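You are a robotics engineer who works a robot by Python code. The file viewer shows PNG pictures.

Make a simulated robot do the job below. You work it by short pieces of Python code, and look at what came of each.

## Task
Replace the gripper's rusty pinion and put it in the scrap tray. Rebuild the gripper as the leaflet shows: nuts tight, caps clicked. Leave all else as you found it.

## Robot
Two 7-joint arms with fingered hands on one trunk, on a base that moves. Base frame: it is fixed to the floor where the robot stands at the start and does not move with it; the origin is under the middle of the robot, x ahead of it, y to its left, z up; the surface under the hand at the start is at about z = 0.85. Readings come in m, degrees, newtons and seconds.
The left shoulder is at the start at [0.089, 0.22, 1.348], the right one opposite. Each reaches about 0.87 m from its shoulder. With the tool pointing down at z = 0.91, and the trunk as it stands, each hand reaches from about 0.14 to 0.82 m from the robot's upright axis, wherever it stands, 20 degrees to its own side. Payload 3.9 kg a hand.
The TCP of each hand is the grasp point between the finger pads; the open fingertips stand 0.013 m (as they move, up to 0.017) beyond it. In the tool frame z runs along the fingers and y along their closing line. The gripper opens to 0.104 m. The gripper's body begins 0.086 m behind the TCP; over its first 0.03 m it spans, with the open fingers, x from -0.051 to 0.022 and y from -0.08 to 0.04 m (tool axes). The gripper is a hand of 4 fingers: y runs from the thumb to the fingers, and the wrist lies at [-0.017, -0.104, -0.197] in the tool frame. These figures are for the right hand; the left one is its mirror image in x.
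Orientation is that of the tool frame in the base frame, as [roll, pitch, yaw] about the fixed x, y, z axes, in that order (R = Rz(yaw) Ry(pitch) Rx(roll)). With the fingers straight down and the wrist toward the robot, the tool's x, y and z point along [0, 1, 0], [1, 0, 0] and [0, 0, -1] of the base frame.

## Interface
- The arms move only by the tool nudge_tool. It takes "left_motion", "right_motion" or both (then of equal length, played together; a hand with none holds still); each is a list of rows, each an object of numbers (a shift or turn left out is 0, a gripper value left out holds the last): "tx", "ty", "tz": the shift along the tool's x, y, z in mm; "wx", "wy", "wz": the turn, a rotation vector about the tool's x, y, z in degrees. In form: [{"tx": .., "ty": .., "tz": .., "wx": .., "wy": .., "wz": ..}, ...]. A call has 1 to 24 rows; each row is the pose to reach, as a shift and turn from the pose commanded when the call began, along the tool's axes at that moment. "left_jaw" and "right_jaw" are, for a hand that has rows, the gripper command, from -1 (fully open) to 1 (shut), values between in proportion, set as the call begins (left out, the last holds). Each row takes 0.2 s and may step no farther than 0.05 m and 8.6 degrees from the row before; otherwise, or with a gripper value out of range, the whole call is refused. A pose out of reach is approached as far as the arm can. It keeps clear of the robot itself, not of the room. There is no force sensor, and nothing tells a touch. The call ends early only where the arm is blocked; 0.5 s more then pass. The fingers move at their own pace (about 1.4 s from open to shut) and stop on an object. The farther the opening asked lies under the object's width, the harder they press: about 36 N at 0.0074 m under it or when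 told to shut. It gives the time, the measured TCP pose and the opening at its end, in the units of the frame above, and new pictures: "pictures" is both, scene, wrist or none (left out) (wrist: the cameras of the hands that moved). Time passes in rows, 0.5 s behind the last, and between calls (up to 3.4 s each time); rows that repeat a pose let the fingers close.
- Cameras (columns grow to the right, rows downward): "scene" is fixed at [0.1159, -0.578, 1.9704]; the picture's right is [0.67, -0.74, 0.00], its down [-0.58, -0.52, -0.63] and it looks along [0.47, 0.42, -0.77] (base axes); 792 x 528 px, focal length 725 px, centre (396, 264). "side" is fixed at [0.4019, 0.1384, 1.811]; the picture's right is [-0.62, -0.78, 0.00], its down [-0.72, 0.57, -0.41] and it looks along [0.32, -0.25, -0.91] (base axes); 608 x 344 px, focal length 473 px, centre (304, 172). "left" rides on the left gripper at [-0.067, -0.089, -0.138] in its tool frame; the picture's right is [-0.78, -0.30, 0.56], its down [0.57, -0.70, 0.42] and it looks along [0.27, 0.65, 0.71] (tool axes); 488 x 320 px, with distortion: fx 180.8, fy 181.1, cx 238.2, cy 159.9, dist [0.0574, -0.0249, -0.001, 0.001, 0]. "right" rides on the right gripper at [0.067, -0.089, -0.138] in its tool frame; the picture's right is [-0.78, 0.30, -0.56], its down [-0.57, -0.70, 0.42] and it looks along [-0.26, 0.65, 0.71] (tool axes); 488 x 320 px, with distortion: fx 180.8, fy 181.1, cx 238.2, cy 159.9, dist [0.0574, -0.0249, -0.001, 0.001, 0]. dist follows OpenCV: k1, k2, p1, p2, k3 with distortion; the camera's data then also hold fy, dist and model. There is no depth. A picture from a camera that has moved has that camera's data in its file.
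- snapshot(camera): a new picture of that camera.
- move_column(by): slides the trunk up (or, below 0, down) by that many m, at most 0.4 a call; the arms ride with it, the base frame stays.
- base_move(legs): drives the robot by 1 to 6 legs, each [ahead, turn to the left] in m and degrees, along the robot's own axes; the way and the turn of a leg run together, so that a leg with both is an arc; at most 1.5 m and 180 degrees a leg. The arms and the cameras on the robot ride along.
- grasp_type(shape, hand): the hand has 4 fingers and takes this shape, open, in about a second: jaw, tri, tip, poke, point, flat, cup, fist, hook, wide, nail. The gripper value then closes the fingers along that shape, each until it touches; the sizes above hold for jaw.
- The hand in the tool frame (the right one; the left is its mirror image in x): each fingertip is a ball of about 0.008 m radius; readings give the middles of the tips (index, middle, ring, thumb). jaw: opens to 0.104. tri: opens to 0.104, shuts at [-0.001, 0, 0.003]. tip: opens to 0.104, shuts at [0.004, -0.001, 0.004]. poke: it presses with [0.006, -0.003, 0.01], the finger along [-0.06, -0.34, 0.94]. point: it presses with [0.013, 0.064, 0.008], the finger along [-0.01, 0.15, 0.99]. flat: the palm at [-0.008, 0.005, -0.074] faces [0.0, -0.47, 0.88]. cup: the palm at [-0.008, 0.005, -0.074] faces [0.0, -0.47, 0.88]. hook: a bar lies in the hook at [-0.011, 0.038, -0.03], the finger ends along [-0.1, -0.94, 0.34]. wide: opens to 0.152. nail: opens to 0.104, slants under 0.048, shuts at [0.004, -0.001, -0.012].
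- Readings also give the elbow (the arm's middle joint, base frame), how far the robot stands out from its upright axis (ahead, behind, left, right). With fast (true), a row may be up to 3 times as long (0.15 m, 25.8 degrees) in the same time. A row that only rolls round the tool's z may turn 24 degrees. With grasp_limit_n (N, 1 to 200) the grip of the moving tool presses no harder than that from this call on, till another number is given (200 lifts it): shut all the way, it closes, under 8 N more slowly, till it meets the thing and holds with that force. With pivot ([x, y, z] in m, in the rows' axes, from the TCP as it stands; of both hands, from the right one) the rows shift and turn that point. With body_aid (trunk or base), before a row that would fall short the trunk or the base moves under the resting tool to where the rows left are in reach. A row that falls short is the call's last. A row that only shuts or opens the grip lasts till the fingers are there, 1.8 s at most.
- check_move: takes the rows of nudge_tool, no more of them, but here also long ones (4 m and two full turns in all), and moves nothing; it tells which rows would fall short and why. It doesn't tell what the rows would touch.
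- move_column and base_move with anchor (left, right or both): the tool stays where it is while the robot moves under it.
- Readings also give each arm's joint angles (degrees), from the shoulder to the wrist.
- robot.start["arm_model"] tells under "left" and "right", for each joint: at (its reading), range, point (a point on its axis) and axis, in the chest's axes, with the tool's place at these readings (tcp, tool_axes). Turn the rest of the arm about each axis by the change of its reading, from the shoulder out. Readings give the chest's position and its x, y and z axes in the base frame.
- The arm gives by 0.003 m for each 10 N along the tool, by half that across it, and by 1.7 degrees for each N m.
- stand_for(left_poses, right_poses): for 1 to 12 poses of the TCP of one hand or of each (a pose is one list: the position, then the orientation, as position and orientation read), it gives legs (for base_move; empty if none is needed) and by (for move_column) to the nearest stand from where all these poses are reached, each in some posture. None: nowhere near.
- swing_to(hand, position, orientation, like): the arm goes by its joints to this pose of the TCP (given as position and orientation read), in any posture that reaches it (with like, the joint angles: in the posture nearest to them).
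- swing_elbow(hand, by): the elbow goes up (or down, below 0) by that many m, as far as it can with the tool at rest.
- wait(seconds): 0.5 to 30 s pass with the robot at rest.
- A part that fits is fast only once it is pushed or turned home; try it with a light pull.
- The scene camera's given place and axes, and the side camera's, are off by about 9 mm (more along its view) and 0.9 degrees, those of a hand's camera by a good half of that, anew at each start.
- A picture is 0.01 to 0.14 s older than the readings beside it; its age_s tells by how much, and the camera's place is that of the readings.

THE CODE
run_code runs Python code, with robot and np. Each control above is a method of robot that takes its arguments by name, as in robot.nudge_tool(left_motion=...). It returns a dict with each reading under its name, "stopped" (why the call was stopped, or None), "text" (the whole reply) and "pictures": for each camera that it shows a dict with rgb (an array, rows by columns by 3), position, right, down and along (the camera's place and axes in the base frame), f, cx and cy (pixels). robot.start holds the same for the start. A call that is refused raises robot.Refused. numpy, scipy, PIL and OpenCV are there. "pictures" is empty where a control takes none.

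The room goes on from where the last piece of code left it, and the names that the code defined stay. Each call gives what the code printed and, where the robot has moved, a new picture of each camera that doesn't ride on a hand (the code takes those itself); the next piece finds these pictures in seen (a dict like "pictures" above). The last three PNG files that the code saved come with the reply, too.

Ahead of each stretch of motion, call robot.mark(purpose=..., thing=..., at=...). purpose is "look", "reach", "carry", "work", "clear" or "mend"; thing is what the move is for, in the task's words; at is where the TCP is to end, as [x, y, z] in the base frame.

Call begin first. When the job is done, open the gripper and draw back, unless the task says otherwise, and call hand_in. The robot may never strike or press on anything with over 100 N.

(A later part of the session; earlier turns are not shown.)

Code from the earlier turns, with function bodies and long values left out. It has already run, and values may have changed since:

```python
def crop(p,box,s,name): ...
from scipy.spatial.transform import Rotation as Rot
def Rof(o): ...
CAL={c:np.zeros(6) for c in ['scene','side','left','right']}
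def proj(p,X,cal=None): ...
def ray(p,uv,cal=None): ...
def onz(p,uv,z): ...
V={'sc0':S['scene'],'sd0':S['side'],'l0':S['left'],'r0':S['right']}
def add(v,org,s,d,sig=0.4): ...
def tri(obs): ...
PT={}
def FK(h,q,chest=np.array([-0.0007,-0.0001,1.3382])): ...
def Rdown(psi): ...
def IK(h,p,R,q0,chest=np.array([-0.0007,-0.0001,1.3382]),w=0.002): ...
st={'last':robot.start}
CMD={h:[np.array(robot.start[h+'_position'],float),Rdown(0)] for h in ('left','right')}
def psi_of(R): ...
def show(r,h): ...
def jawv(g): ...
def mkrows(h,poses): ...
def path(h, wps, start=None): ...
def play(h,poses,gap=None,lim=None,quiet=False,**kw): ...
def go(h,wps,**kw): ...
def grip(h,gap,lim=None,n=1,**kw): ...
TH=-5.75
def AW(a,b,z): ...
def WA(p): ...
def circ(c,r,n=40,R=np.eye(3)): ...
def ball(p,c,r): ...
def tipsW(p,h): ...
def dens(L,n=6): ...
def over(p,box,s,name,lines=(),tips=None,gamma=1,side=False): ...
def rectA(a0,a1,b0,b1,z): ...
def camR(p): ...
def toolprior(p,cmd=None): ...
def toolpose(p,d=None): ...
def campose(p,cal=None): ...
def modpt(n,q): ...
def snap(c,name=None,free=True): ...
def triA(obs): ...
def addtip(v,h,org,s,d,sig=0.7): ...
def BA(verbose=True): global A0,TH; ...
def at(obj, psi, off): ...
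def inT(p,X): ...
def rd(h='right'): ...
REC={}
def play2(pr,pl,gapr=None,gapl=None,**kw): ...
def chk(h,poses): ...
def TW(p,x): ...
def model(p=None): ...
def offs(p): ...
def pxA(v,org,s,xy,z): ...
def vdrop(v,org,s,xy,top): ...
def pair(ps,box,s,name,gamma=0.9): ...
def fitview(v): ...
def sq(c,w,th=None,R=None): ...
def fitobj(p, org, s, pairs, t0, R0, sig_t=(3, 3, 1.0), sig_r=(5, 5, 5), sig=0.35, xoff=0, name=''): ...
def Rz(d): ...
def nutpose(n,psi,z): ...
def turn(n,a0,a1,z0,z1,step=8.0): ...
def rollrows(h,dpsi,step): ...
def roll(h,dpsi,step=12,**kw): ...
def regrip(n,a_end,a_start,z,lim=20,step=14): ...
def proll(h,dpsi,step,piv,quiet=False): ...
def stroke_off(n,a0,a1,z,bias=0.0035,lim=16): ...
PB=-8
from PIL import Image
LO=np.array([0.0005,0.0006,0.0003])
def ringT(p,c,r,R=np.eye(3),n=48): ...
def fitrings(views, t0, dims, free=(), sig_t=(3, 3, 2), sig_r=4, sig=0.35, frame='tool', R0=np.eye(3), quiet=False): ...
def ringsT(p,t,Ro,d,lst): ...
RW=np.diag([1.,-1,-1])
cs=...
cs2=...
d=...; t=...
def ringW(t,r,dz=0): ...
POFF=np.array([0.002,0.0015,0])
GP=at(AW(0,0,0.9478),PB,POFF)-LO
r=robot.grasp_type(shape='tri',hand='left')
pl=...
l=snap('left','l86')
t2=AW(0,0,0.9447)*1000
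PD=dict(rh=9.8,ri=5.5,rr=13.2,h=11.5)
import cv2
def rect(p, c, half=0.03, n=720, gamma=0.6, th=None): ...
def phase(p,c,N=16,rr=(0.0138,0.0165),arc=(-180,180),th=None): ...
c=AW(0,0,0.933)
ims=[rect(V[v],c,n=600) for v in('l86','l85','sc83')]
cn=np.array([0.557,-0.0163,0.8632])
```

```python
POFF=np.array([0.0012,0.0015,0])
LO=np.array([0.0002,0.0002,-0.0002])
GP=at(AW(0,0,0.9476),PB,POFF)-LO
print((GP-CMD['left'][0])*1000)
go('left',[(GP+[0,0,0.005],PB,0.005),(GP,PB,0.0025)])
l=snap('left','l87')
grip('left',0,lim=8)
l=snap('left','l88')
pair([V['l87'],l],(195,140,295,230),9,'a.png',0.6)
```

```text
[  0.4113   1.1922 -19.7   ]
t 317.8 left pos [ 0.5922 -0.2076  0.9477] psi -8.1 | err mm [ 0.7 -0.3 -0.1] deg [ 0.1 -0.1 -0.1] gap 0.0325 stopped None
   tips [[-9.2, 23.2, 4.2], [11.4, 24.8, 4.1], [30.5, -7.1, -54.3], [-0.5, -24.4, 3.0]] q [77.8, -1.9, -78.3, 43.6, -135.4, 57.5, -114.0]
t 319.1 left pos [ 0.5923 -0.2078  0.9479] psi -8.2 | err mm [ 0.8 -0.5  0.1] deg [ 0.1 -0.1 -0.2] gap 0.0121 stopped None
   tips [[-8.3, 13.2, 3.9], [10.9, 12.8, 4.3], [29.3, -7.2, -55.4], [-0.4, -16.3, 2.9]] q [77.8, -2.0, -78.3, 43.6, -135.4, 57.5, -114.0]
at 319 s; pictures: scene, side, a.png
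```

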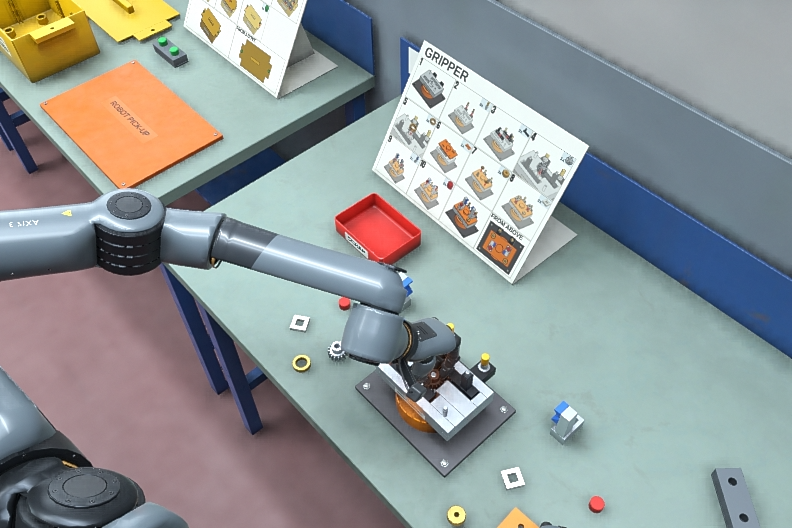

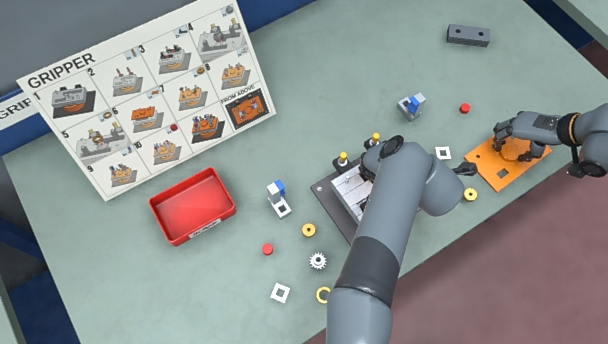

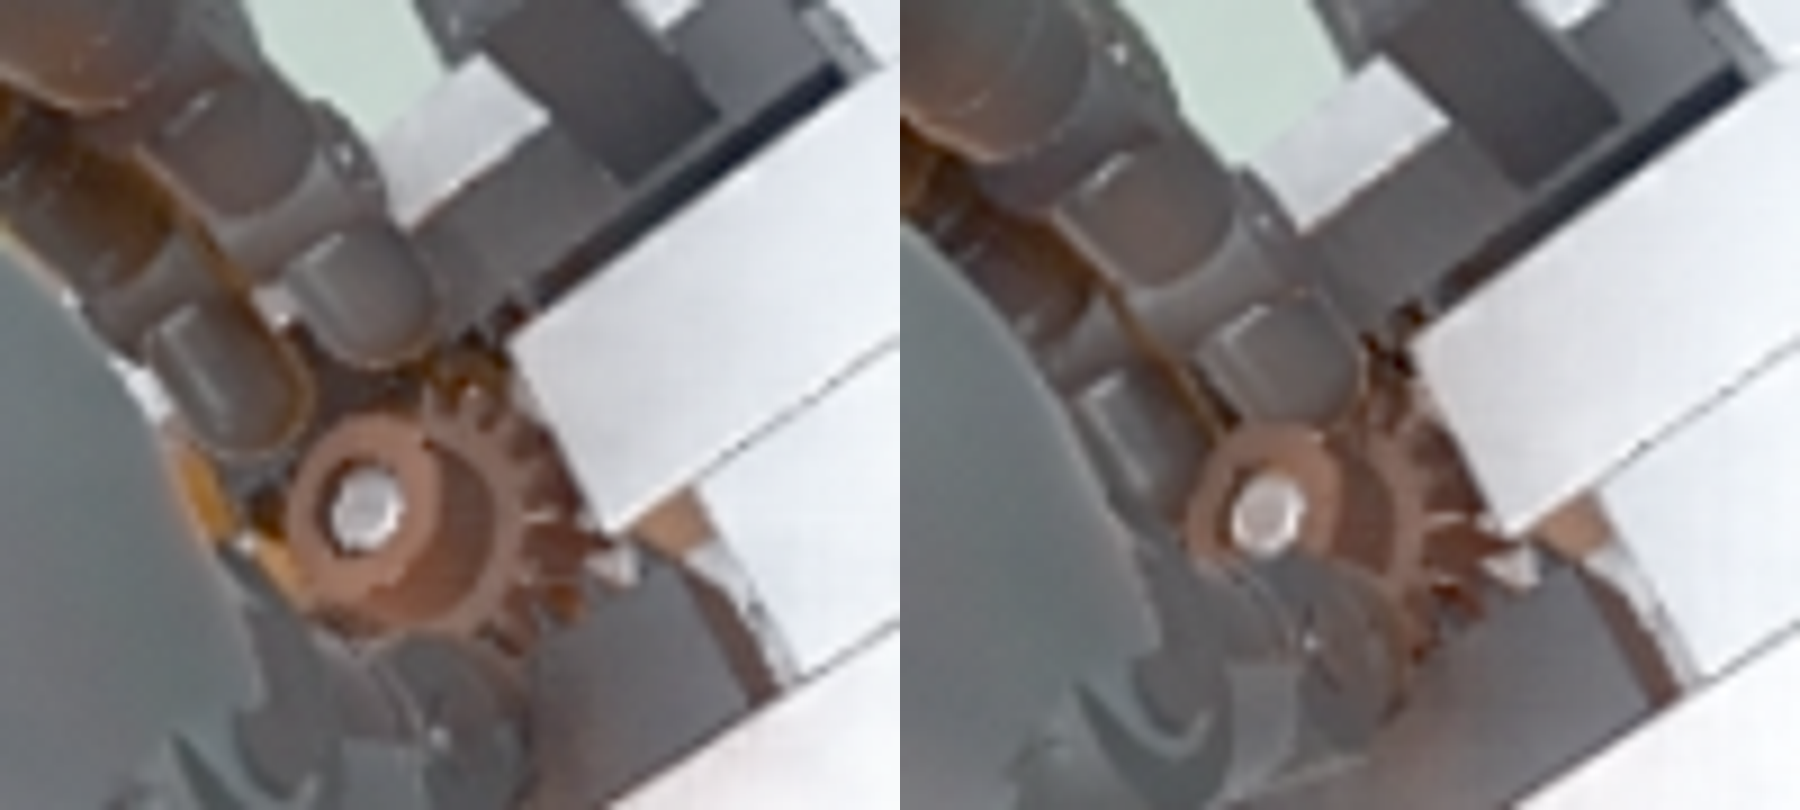

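```python
REC['pin_on']=(CMD['left'][0].copy(),CMD['left'][1].copy())
robot.mark(purpose='carry',thing='rusty pinion',at=[0.81,0.125,0.88])
go('left',[(GP+[0,0,0.004],PB,0.002),(GP+[0,0,0.014],PB,0.004)])
l=snap('left','l89')
pair([V['l88'],l],(195,140,295,230),9,'a.png',0.6)
```

```text
t 320.6 left pos [ 0.5931 -0.2075  0.962 ] psi -8.1 | err mm [ 1.6 -0.2  0.2] deg [ 0.1 -0.1 -0.1] gap 0.0113 stopped None
   tips [[-7.9, 12.8, 4.2], [11.1, 11.9, 3.9], [29.9, -4.7, -63.0], [-0.4, -16.3, 2.9]] q [78.9, -0.8, -77.8, 45.4, -134.6, 58.9, -114.0]
at 321 s; pictures: scene, side, a.png
```

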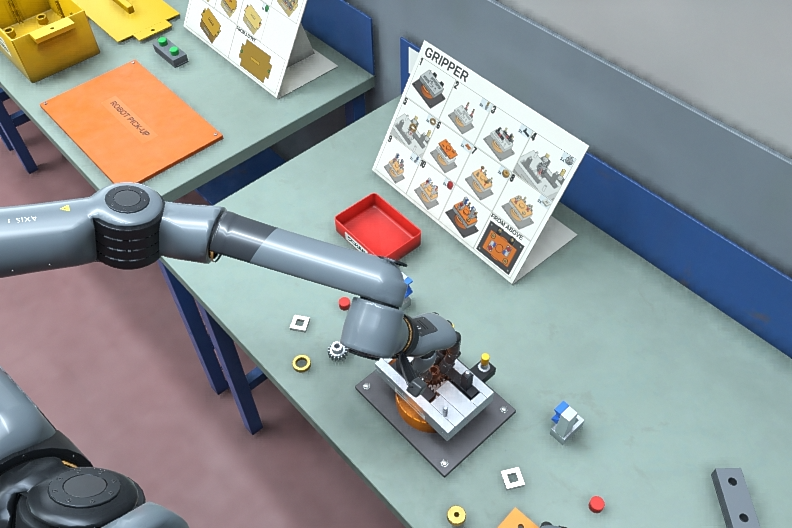

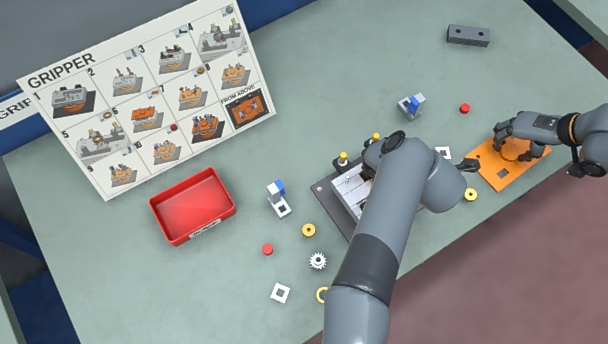

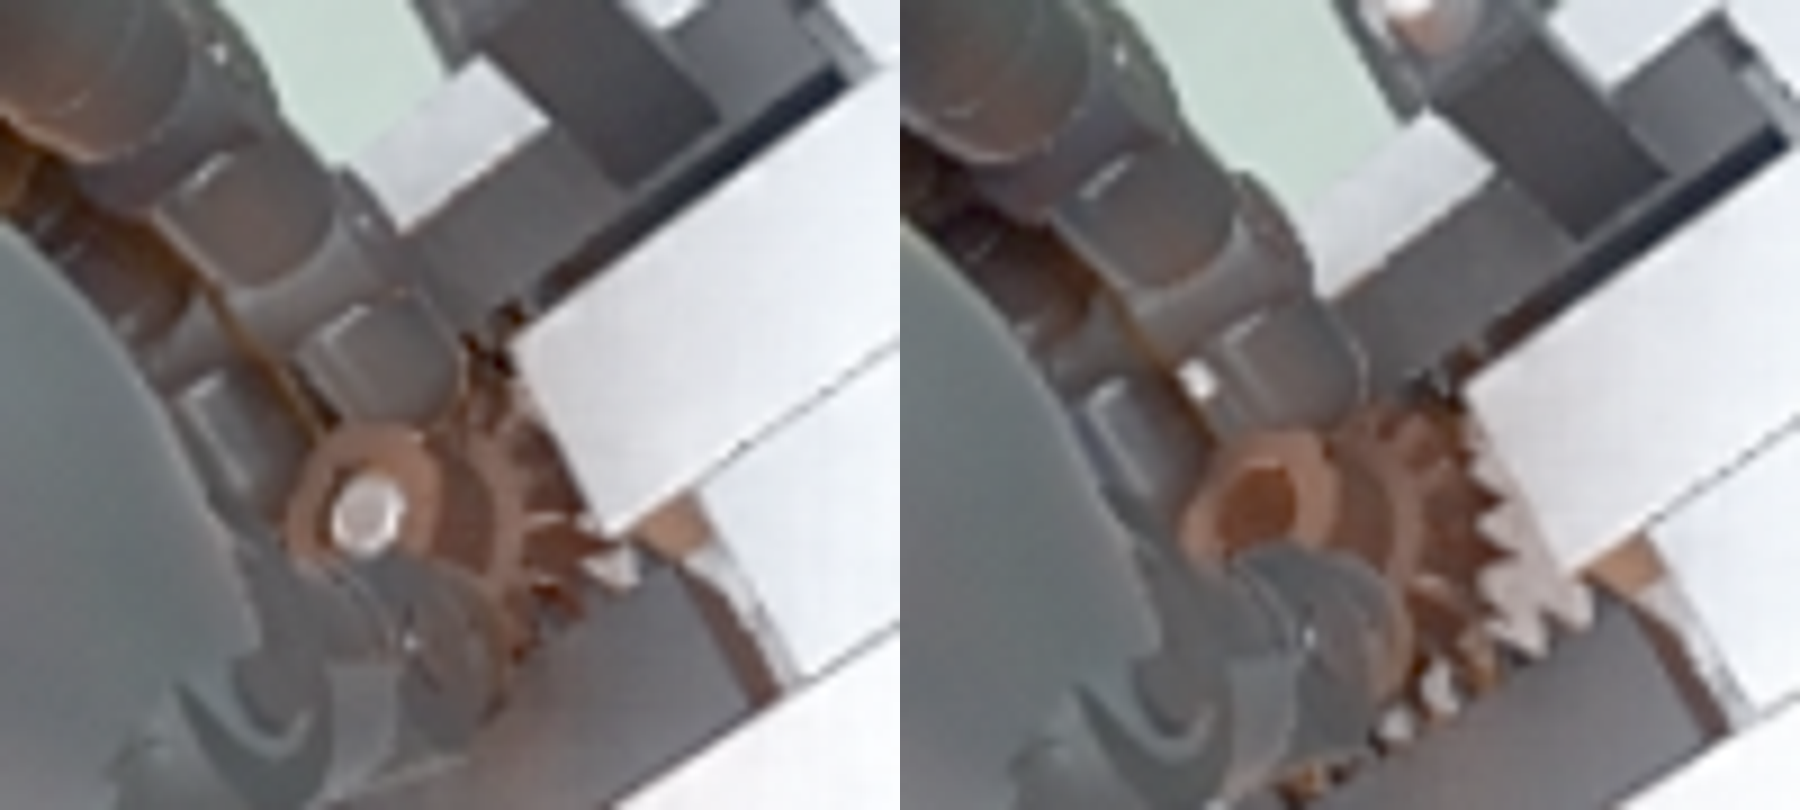

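```python
go('left',[(GP+[0,0,0.034],PB,0.005)])
l=snap('left','l90')
pair([V['l89'],l],(215,165,285,235),13,'a.png',0.6)
```

```text
t 321.7 left pos [ 0.5918 -0.2077  0.9809] psi -8.2 | err mm [ 0.3 -0.4 -0.9] deg [ 0.1 -0.1 -0.2] gap 0.0112 stopped None
   tips [[-7.9, 12.8, 4.2], [11.1, 11.9, 3.9], [29.9, -4.7, -63.0], [-0.4, -16.3, 2.9]] q [80.5, 1.0, -77.2, 48.3, -133.4, 60.9, -113.9]
at 322 s; pictures: scene, side, a.png
```

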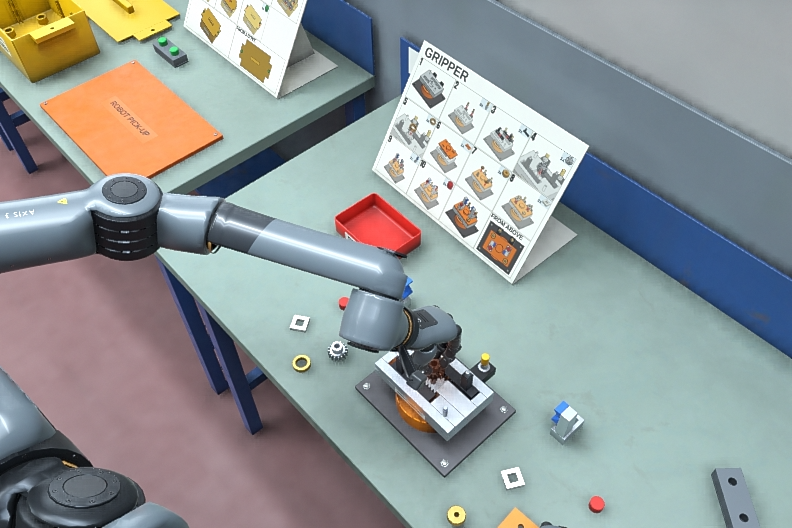

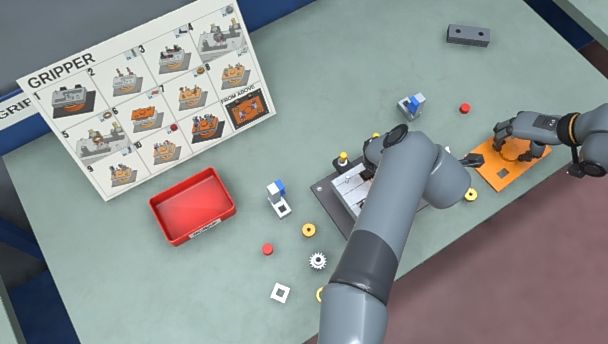

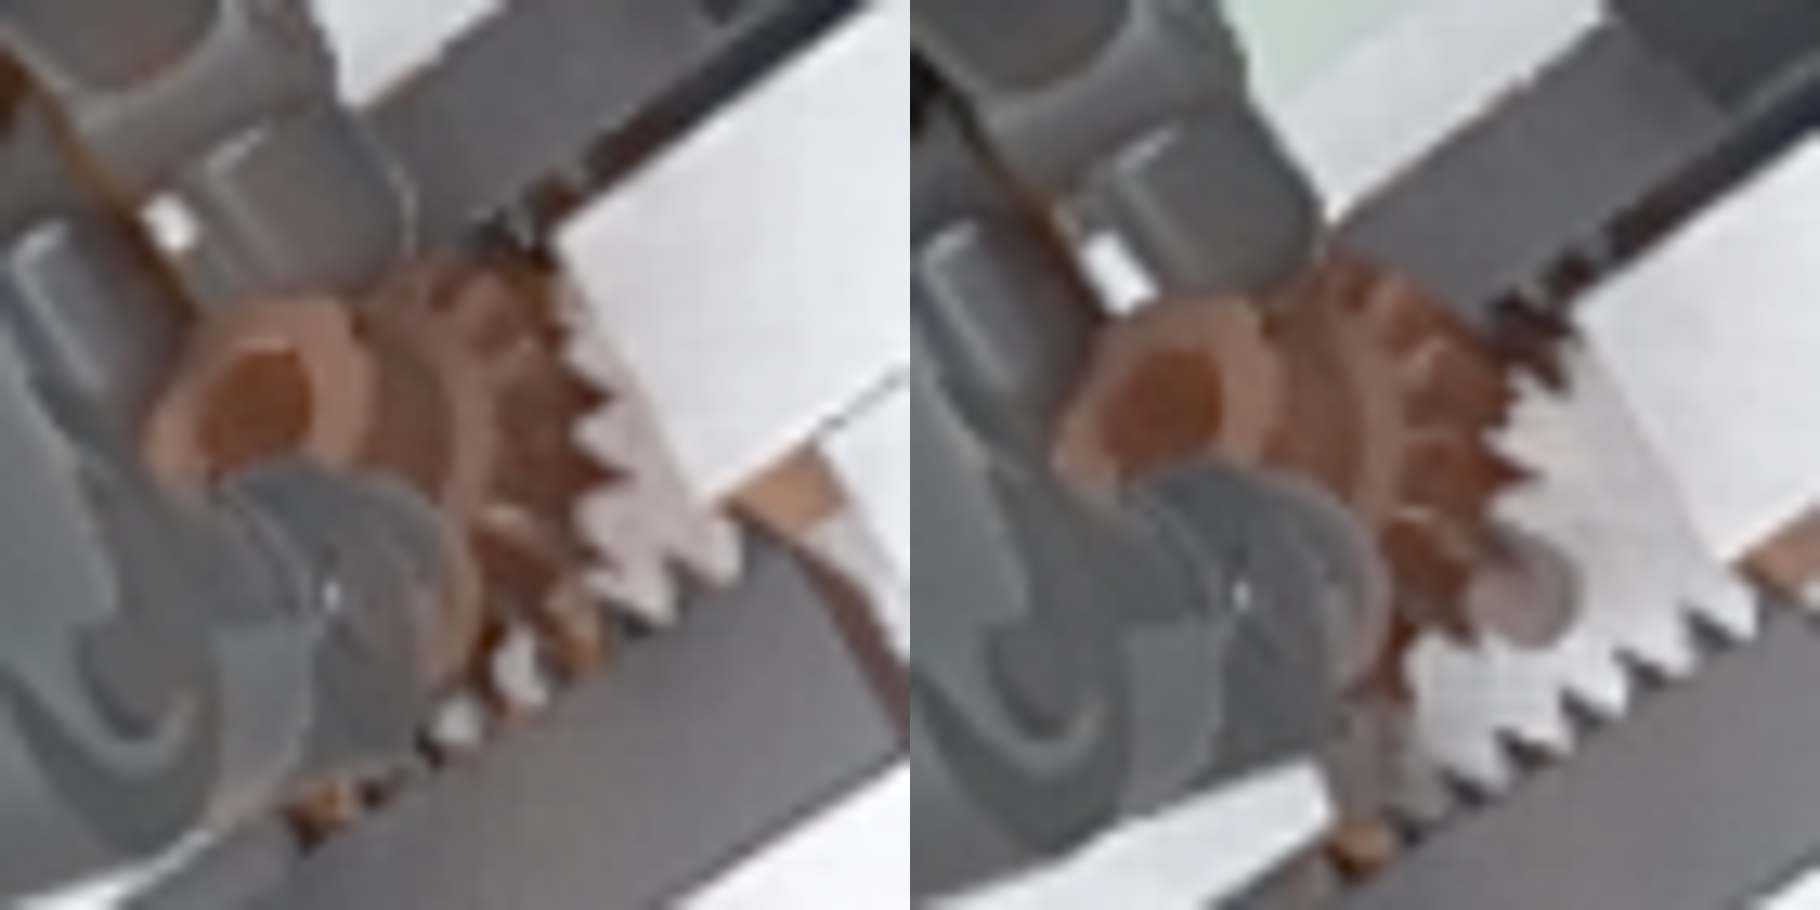

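```python
o=(215,165)
def sh(pts,dx=910): return [(x-dx,y) for x,y in pts]
cs=[('rh','0',sh([(1200,293),(1262,325),(1283,395),(1265,455),(1053,455),(1085,400)])),('ri','0',sh([(1190,345),(1222,400),(1102,435),(1135,372)])),
    ('rh','h',sh([(1363,400),(1358,470),(1335,340)])),('rr','h',sh([(1403,410),(1397,480),(1372,340)]))]
t,Ro,d=fitrings([(V['l90'],o,13,cs)],[1,-0.3,3.2],PD,sig_t=(1.2,1.2,1.5),sig_r=10)
print('bottom',t+Ro@[0,0,25])
over(V['l90'],(215,165,285,235),13,'a.png',ringsT(V['l90'],t,Ro,dict(d,rt=18,H=25),[('rh','0'),('ri','0'),('rh','h'),('rr','h'),('rt','h'),('rt','H')]),side=True,gamma=0.6)
cs=[('rh','0',[(290,293),(352,325),(373,395),(355,455),(146,450),(175,400)]),('ri','0',[(280,347),(312,400),(194,435),(225,372)]),
    ('rh','h',[(455,400),(448,470),(425,340)]),('rr','h',[(493,410),(487,480),(460,340)])]
# tray
for ps,tilt in [(-8,0),(10,0),(20,0),(30,0),(20,10),(0,15)]:
    R=Rdown(ps)@Rot.from_euler('x',-tilt,degrees=True).as_matrix()
    pl=path('left',[(GP+[0,0.02,0.085],PB,0.05),([0.80,0.115,0.98],R,0.05),([0.805,0.12,0.885],R,0.05)])
    print(ps,tilt,R[:,2]); chk('left',pl)
```

```text
t [1.45 0.12 2.42] tilt [-0.1 -3.1] {'rh': 9.8, 'ri': 5.5, 'rr': 13.2, 'h': 11.5} sd [0.4 0.6 0.9 2.3 1.3] rms px 0.49
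bottom [ 0.1157  0.1868 27.3817]
-8 0 [ 0. -0. -1.]
left hand would fall short: row 10, 11, 12 (row 10: joint 7 at its end (1 is at the shoulder); short by 0.024 m and 0.0 degrees; the last pose is in reach with the trunk moved by -0.1 m; with body_aid the robot looks for a place from which the rows are in reach)
left fingertips at the last pose, as now bent (base frame): [[0.817, 0.11, 0.881], [0.819, 0.129, 0.881], [0.805, 0.15, 0.949], [0.789, 0.122, 0.882]]
10 0 [ 0.  0. -1.]
left hand would fall short: row 10, 11, 12 (row 10: joint 4 at its end (1 is at the shoulder); short by 0.006 m and 0.0 degrees; the last pose is in reach with the trunk moved by -0.1 m; with body_aid the robot looks for a place from which the rows are in reach)
left fingertips at the last pose, as now bent (base frame): [[0.82, 0.114, 0.881], [0.815, 0.133, 0.881], [0.795, 0.149, 0.949], [0.79, 0.117, 0.882]]
20 0 [ 0.  0. -1.]
left hand would fall short: row 10, 11, 12 (row 10: joint 4 at its end (1 is at the shoulder); short by 0.017 m and 1.0 degrees; the last pose is in reach with the trunk moved by -0.1 m; with body_aid the robot looks for a place from which the rows are in reach)
left fingertips at the last pose, as now bent (base frame): [[0.82, 0.117, 0.881], [0.813, 0.135, 0.881], [0.79, 0.147, 0.949], [0.79, 0.115, 0.882]]
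30 0 [ 0.  0. -1.]
left hand would fall short: row 10, 11, 12 (row 10: the arm is stretched; short by 0.033 m and 3.0 degrees; the last pose is in reach with the trunk moved by -0.15 m; with body_aid the robot looks for a place from which the rows are in reach)
left fingertips at the last pose, as now bent (base frame): [[0.821, 0.12, 0.881], [0.81, 0.136, 0.881], [0.786, 0.144, 0.949], [0.791, 0.112, 0.882]]
20 10 [ 0.1632  0.0594 -0.9848]
left hand would fall short: row 11, 12 (row 11: the arm is stretched; short by 0.011 m and 0.0 degrees; the last pose is in reach with the trunk moved by -0.05 m; with body_aid the robot looks for a place from which the rows are in reach)
left fingertips at the last pose, as now bent (base frame): [[0.821, 0.117, 0.883], [0.813, 0.135, 0.883], [0.78, 0.143, 0.947], [0.791, 0.115, 0.879]]
0 15 [ 0.2588 -0.     -0.9659]
left hand would fall short: row 12 (row 12: joint 4 at its end (1 is at the shoulder); short by 0.017 m and 0.0 degrees; another posture of the arm reaches the last pose; with body_aid the robot looks for a place from which the rows are in reach)
left fingertips at the last pose, as now bent (base frame): [[0.819, 0.112, 0.884], [0.818, 0.131, 0.884], [0.784, 0.15, 0.945], [0.791, 0.12, 0.878]]
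at 322 s; pictures: scene, side, a.png
```

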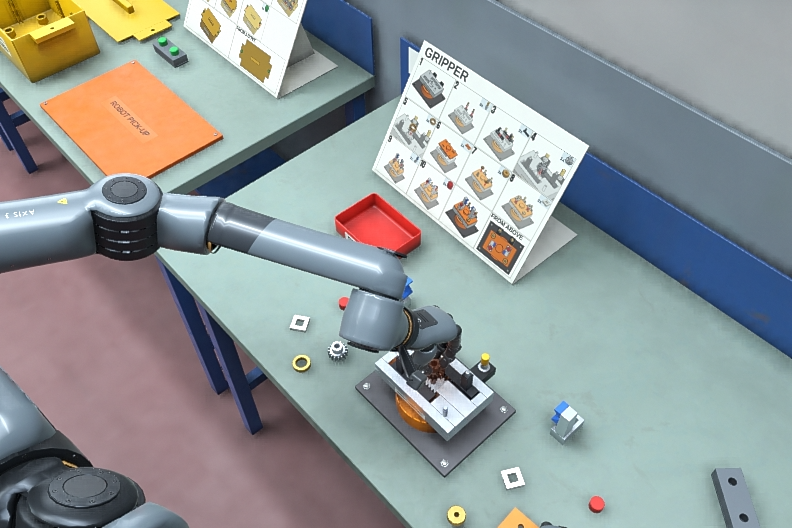

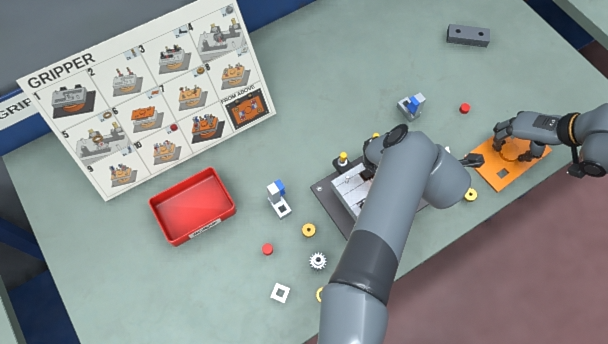

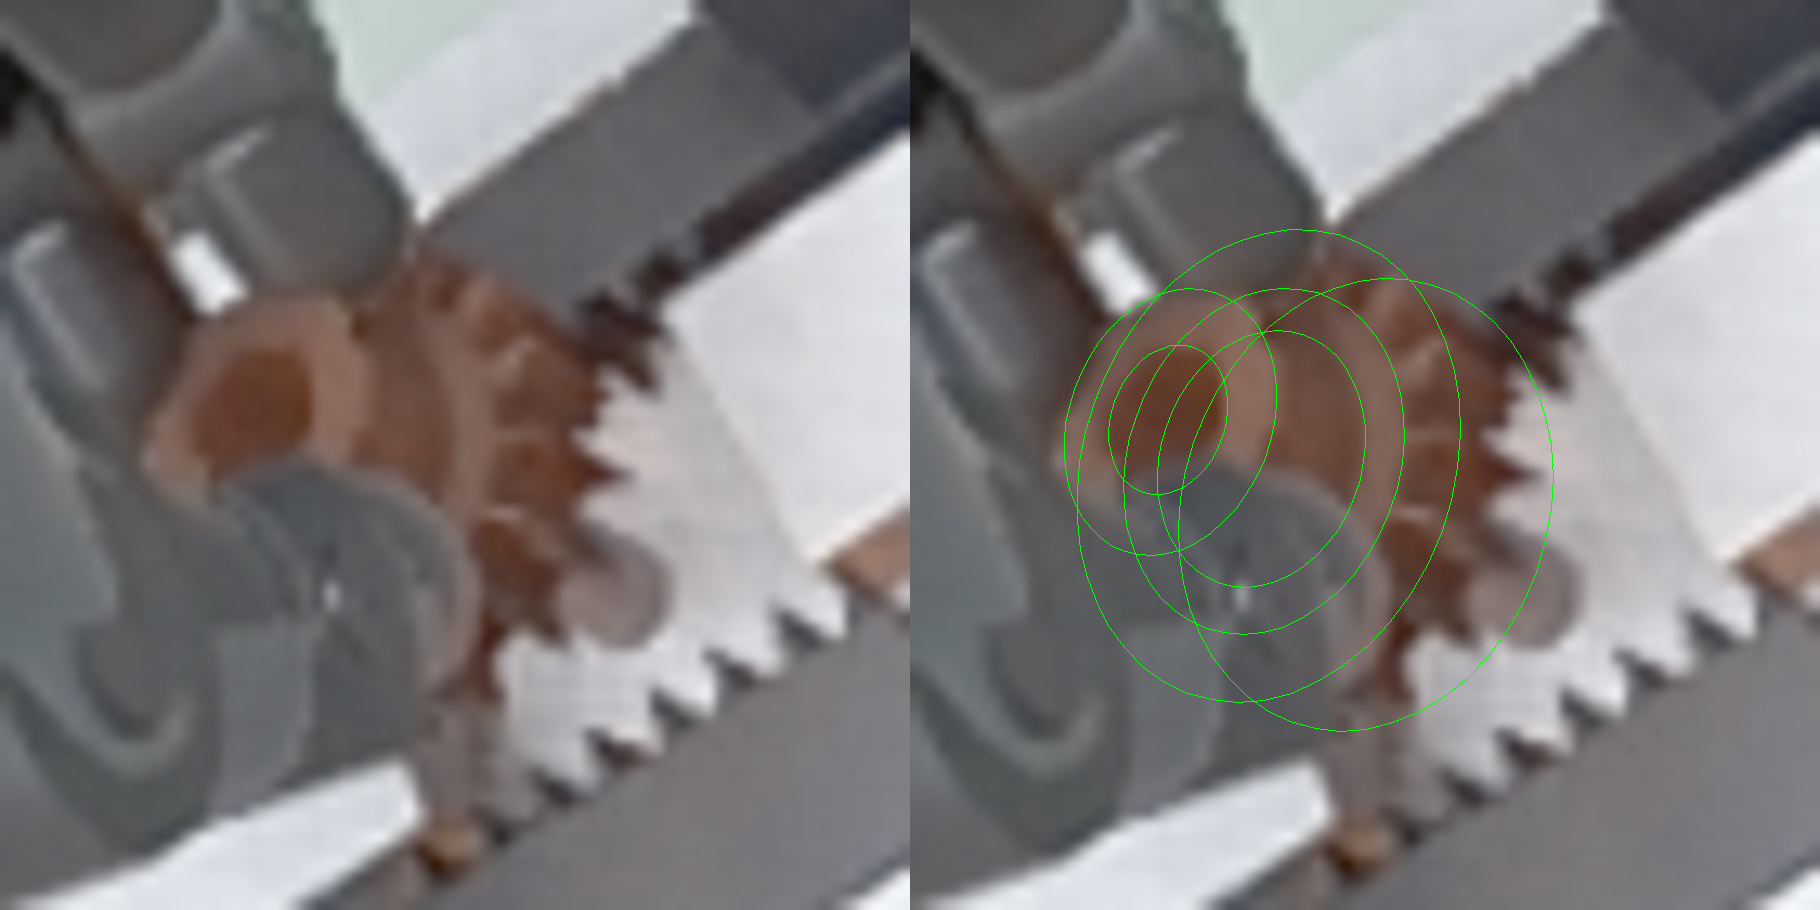

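```python
def chk1(h,poses):
    r=robot.check_move(**{h+'_motion':mkrows(h,poses)}); return r['text'].split('\n')[0][:170]
for ps,tilt in [(-8,12),(-8,18),(-8,24),(0,18),(0,24),(8,12),(8,18),(8,24),(16,18),(16,24)]:
    R=Rdown(ps)@Rot.from_euler('x',-tilt,degrees=True).as_matrix()
    zb=0.8525+0.0274*np.cos(np.radians(tilt))+0.018*np.sin(np.radians(tilt))
    pl=path('left',[(GP+[0,0.02,0.085],PB,0.05),([0.79,0.115,0.97],R,0.04),([0.803,0.12,zb],R,0.02)])
    print(ps,tilt,round(zb,4),len(pl),chk1('left',pl))
crop(V['sc83'],(325,180,435,280),10,'a.png')
crop(V['sd83'],(140,160,245,255),10,'b.png')
crop(V['l77'],(240,70,320,145),12,'c.png')
```

```text
-8 12 0.883 17 left hand would fall short: row 16, 17 (row 16: joint 7 at its end (1 is at the shoulder); short by 0.018 m and 0.0 degrees; the last pose is in reach with the trunk move
-8 18 0.8841 17 left hand would fall short: row 17 (row 17: joint 7 at its end (1 is at the shoulder); short by 0.016 m and 0.0 degrees; another posture of the arm reaches the last pose;
-8 24 0.8849 17 every row is in reach
0 18 0.8841 17 left hand would fall short: row 17 (row 17: the arm is stretched; short by 0.004 m and 0.0 degrees; another posture of the arm reaches the last pose; with body_aid the ro
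0 24 0.8849 17 every row is in reach
8 12 0.883 17 left hand would fall short: row 16, 17 (row 16: joint 4 at its end (1 is at the shoulder); short by 0.006 m and 0.0 degrees; the last pose is in reach with the trunk move
8 18 0.8841 17 left hand would fall short: row 17 (row 17: the arm is stretched; short by 0.008 m and 0.0 degrees; another posture of the arm reaches the last pose; with body_aid the ro
8 24 0.8849 17 every row is in reach
16 18 0.8841 17 left hand would fall short: row 17 (row 17: joint 5 at its end (1 is at the shoulder); short by 0.016 m and 0.0 degrees; the last pose is in reach with the trunk moved by
16 24 0.8849 17 left hand would fall short: row 17 (row 17: joint 5 at its end (1 is at the shoulder); short by 0.008 m and 0.0 degrees; another posture of the arm reaches the last pose;
at 322 s; pictures: scene, side, a.png, b.png, c.png
```

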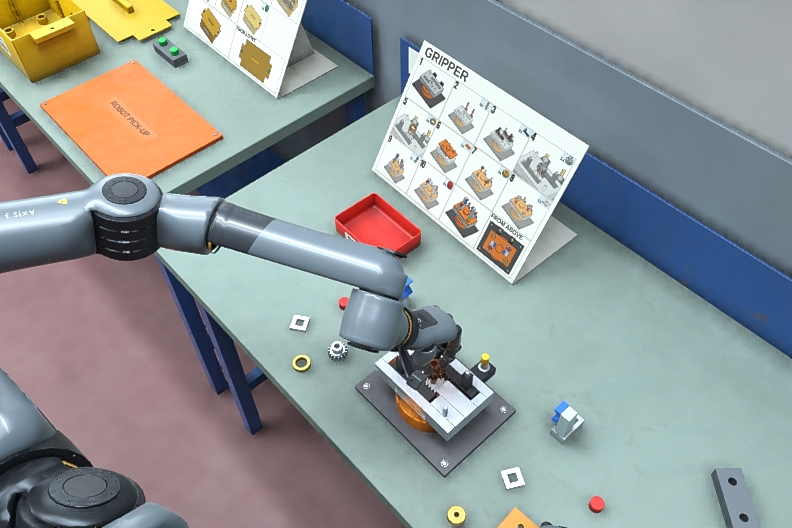

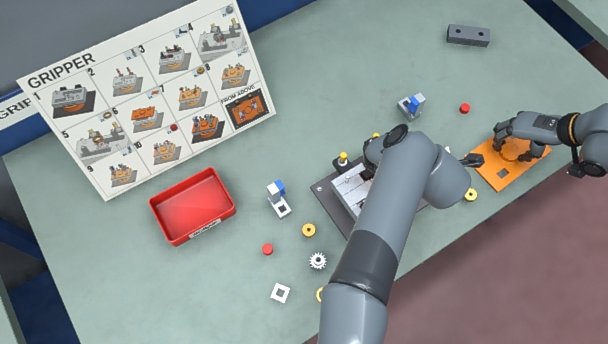

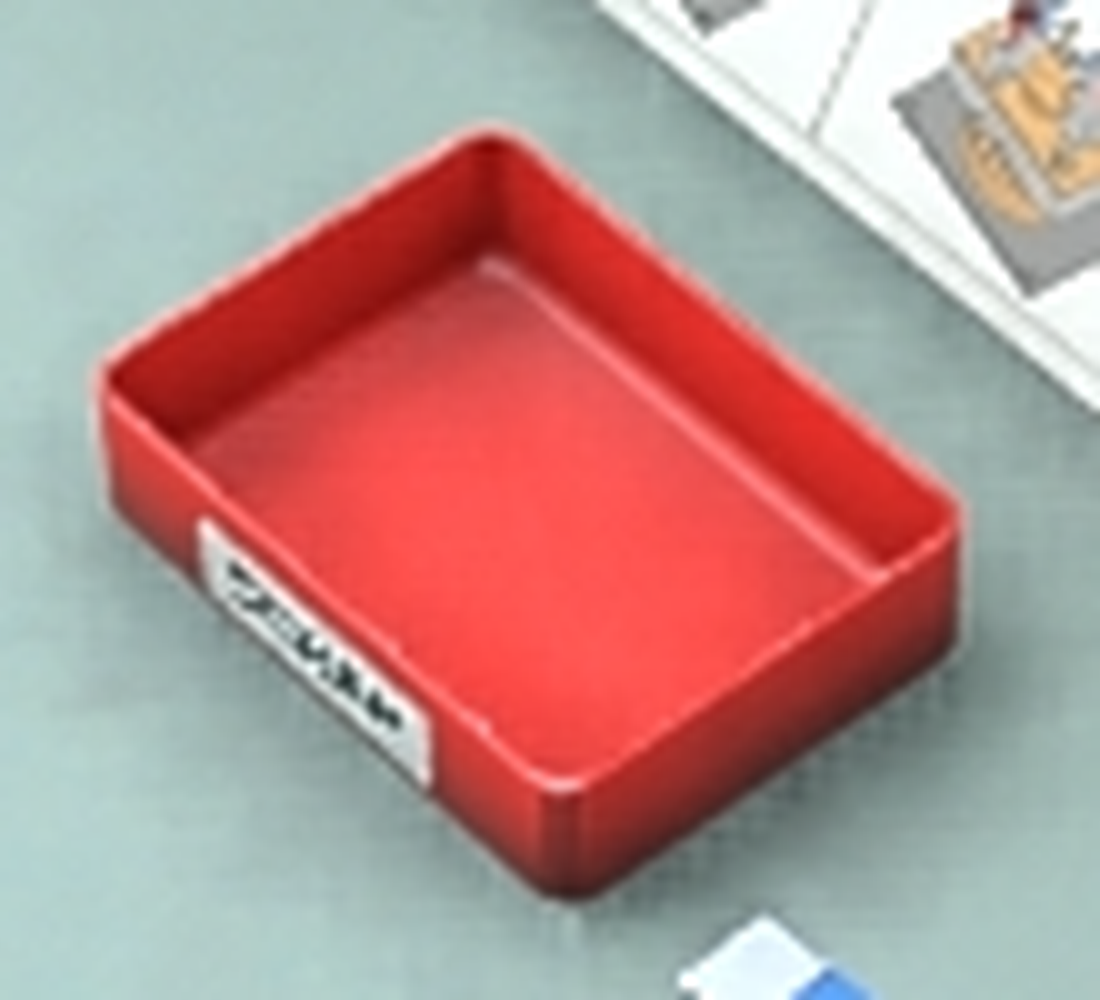

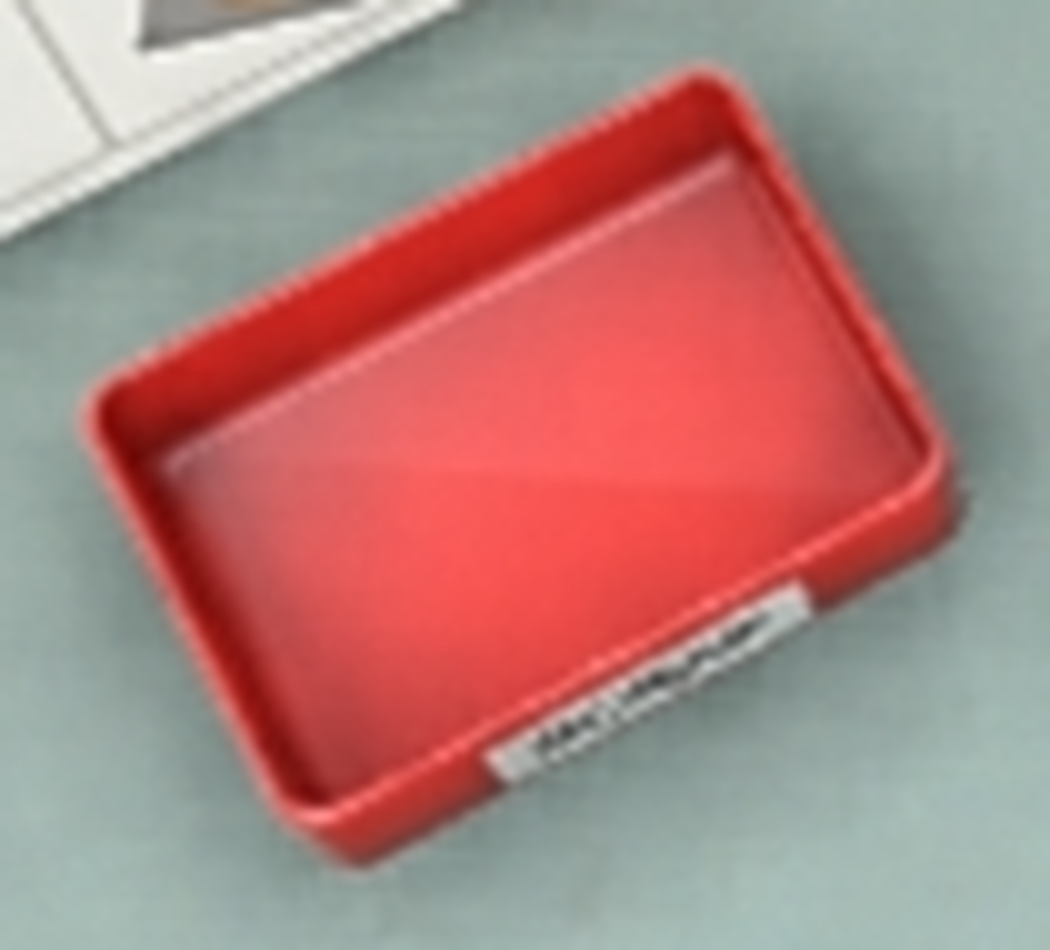

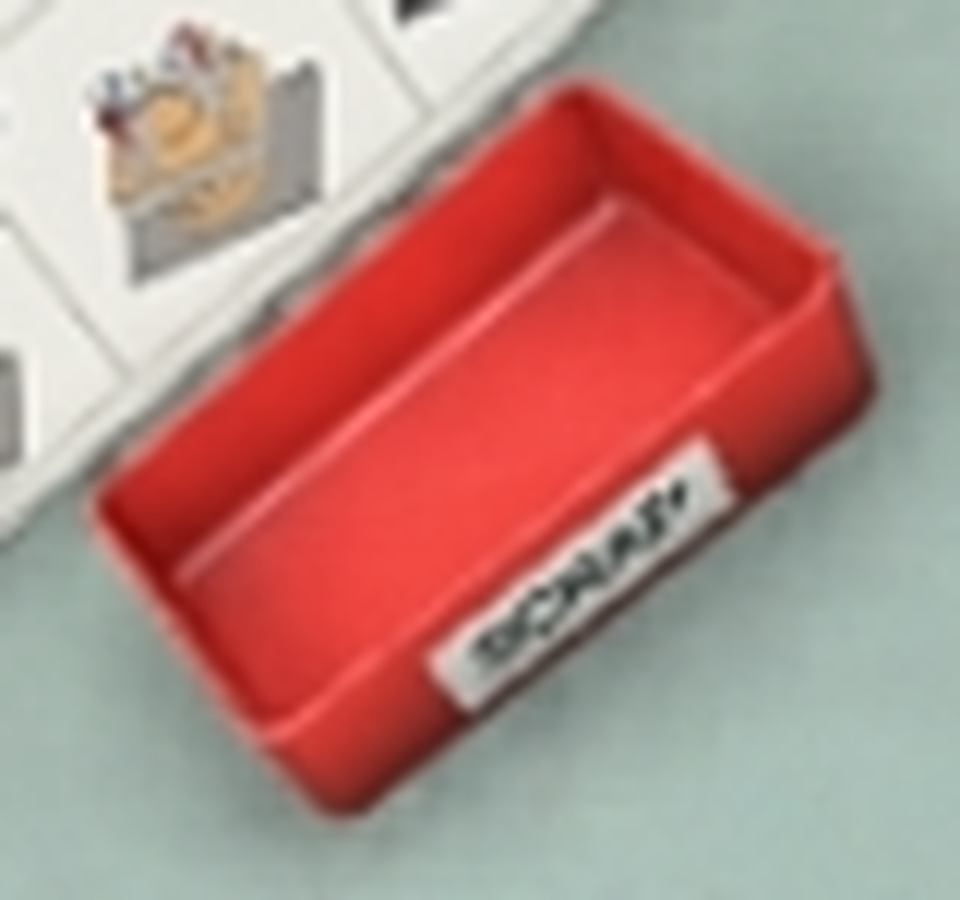

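```python
def triW(obs): return tri([(V[v],np.array(org)+np.array(xy)/s) for v,org,s,xy in obs])
S=lambda xy:('sc83',(325,180),10,xy); D=lambda xy:('sd83',(140,160),10,xy); Lf=lambda xy:('l77',(240,70),12,xy)
TR={}
for n,a,b,c in [('FL',(490,125),(85,405),(88,505)),('NL',(98,380),(305,828),(268,742)),('NR',(560,795),(948,465),(838,258)),('FR',(965,512),(715,62),(580,75))]:
    TR[n]=triW([S(a),D(b),Lf(c)]); print(n,TR[n])
print('floor',triW([S((487,262)),D((165,467))]),triW([D((733,158)),Lf((617,200))]))
for ps,tilt,x in [(-4,26,0.812),(-4,30,0.815),(0,28,0.815),(0,32,0.82),(-8,30,0.818)]:
    R=Rdown(ps)@Rot.from_euler('x',-tilt,degrees=True).as_matrix()
    zb=0.8535+0.0274*np.cos(np.radians(tilt))+0.018*np.sin(np.radians(tilt))
    pl=path('left',[(GP+[0,0.02,0.085],PB,0.05),([x-0.015,0.115,0.97],R,0.04),([x,0.12,zb],R,0.02)])
    print(ps,tilt,x,round(zb,4),len(pl),chk1('left',pl))
    for q in [(0,-0.029,0.010),(0,-0.040,-0.02),(0,-0.055,-0.05)]: print('   ',np.round(np.array([x,0.12,zb])+R@q,3),end='')
    print()
```

```text
FL [0.8688 0.1817 0.8881]
NL [0.765  0.1936 0.8873]
NR [0.7457 0.0492 0.8913]
FR [0.8499 0.0364 0.8897]
floor [0.861  0.1767 0.8572] [0.8456 0.0421 0.8565]
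-4 26 0.812 0.886 17 left hand would fall short: row 17 (row 17: the arm is stretched; short by 0.005 m and 0.0 degrees; the last pose is in reach with the trunk moved by -0.1 m; with body_ai
    [0.79  0.122 0.864]    [0.767 0.123 0.886]    [0.741 0.125 0.907]
-4 30 0.815 0.8862 17 left hand would fall short: row 17 (row 17: joint 5 at its end (1 is at the shoulder); short by 0.007 m and 0.0 degrees; another posture of the arm reaches the last pose;
    [0.795 0.121 0.863]    [0.77  0.123 0.884]    [0.743 0.125 0.902]
0 28 0.815 0.8861 17 left hand would fall short: row 17 (row 17: joint 5 at its end (1 is at the shoulder); short by 0.007 m and 0.0 degrees; another posture of the arm reaches the last pose;
    [0.794 0.12  0.864]    [0.77  0.12  0.885]    [0.743 0.12  0.904]
0 32 0.82 0.8863 17 left hand would fall short: row 17 (row 17: joint 5 at its end (1 is at the shoulder); short by 0.013 m and 0.0 degrees; another posture of the arm reaches the last pose;
    [0.801 0.12  0.862]    [0.775 0.12  0.882]    [0.747 0.12  0.9  ]
-8 30 0.818 0.8862 17 left hand would fall short: row 12, 17 (row 12: joint 5 at its end (1 is at the shoulder); short by 0.023 m and 2.0 degrees; the last pose is in reach with the trunk move
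    [0.798 0.123 0.863]    [0.774 0.126 0.884]    [0.746 0.13  0.902]
at 322 s; pictures: scene, side
```

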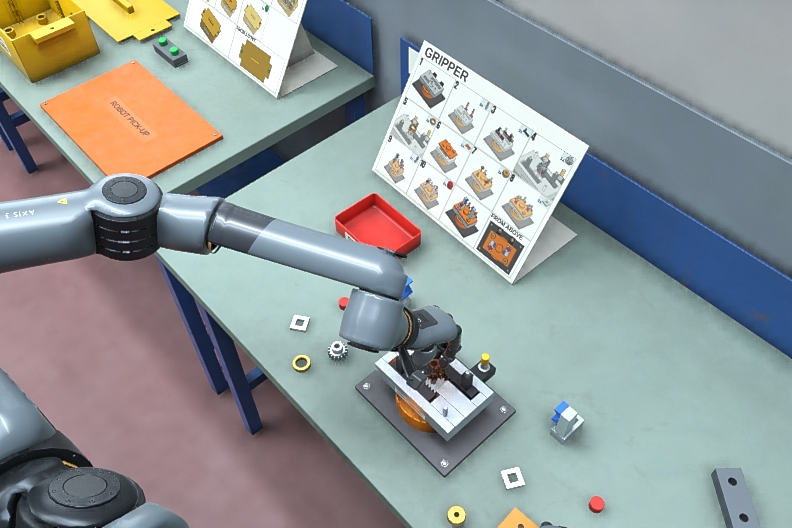

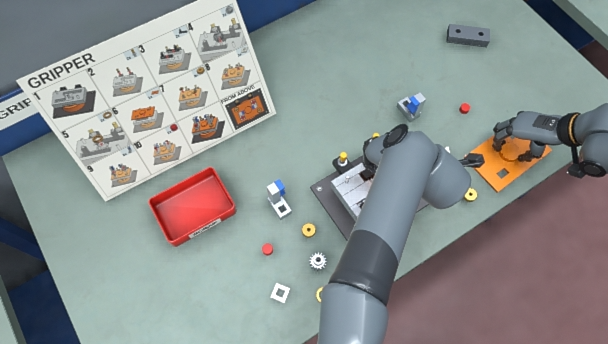

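```python
for ps in (-4,2,6):
  for tilt in (14,17,20,23):
    R=Rdown(ps)@Rot.from_euler('x',-tilt,degrees=True).as_matrix()
    zb=0.8555+0.0274*np.cos(np.radians(tilt))+0.018*np.sin(np.radians(tilt)); x=0.802
    pl=path('left',[(GP+[0,0.015,0.07],PB,0.025),([0.70,-0.04,1.025],Rdown(ps-4)@Rot.from_euler('x',-tilt/2,degrees=True).as_matrix(),0.045),([x-0.012,0.11,0.975],R,0.045),([x,0.125,zb+0.03],R,0.025),([x,0.125,zb],R,0.012)])
    print(ps,tilt,x,round(zb,4),len(pl),chk1('left',pl))
```

```text
-4 14 0.802 0.8864 18 left hand would fall short: row 17, 18 (row 17: joint 7 at its end (1 is at the shoulder); short by 0.006 m and 0.0 degrees; another posture of the arm reaches the last p
-4 17 0.802 0.887 18 left hand would fall short: row 18 (row 18: joint 7 at its end (1 is at the shoulder); short by 0.004 m and 0.0 degrees; another posture of the arm reaches the last pose;
-4 20 0.802 0.8874 18 every row is in reach
-4 23 0.802 0.8878 18 every row is in reach
2 14 0.802 0.8864 18 left hand would fall short: row 18 (row 18: the arm is stretched; short by 0.011 m and 0.0 degrees; another posture of the arm reaches the last pose; with body_aid the ro
2 17 0.802 0.887 18 every row is in reach
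2 20 0.802 0.8874 18 every row is in reach
2 23 0.802 0.8878 18 every row is in reach
6 14 0.802 0.8864 18 left hand would fall short: row 17, 18 (row 17: joint 4 at its end (1 is at the shoulder); short by 0.004 m and 0.0 degrees; another posture of the arm reaches the last p
6 17 0.802 0.887 18 every row is in reach
6 20 0.802 0.8874 18 every row is in reach
6 23 0.802 0.8878 18 every row is in reach
at 322 s; pictures: scene, side
```

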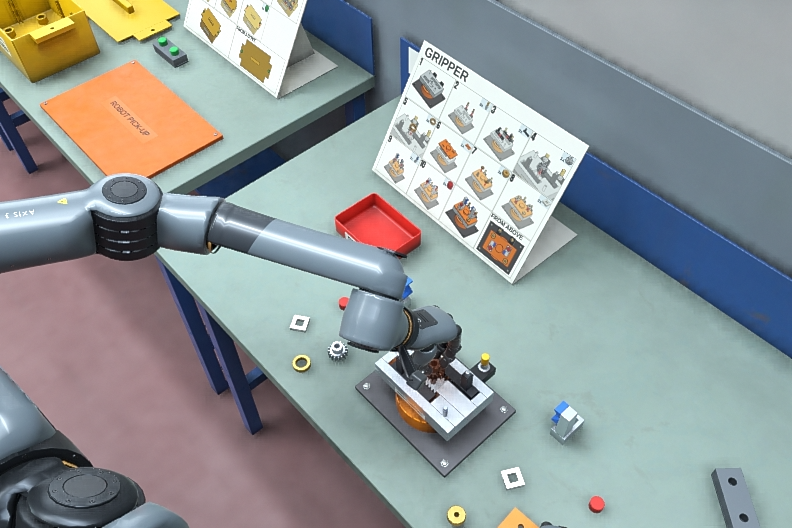

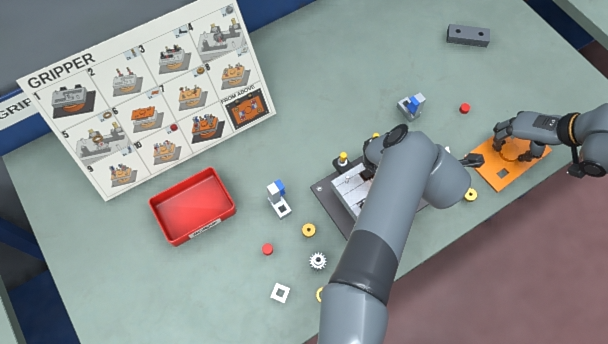

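```python
ps,tilt,x=2,19,0.802
RT=Rdown(ps)@Rot.from_euler('x',-tilt,degrees=True).as_matrix()
zb=0.8555+0.0274*np.cos(np.radians(tilt))+0.018*np.sin(np.radians(tilt))
pl=path('left',[(GP+[0,0.008,0.07],PB,0.02),([0.70,-0.04,1.025],Rdown(ps-4)@Rot.from_euler('x',-tilt/2,degrees=True).as_matrix(),0.04),([x-0.012,0.11,0.975],RT,0.04),([x,0.125,zb+0.022],RT,0.018)])
print(len(pl),chk1('left',pl))
play('left',pl)
l=snap('left','l91'); sc=snap('scene','sc91'); sd=snap('side','sd91')
Image.fromarray(l['rgb']).resize((1464,960),Image.LANCZOS).save('a.png')
crop(sc,(305,160,445,290),8,'b.png')
```

```text
16 every row is in reach
t 325.6 left pos [0.802  0.125  0.9095] psi 2.2 | err mm [0.  0.  0.2] deg [0.1 0.2 0.2] gap 0.0121 stopped None
   tips [[-7.9, 12.8, 4.2], [11.1, 11.9, 3.9], [29.3, -4.3, -64.3], [0.7, -16.8, 1.6]] q [67.2, 20.2, -78.1, 26.4, -144.1, 21.7, -119.0]
at 326 s; pictures: scene, side, a.png, b.png
```

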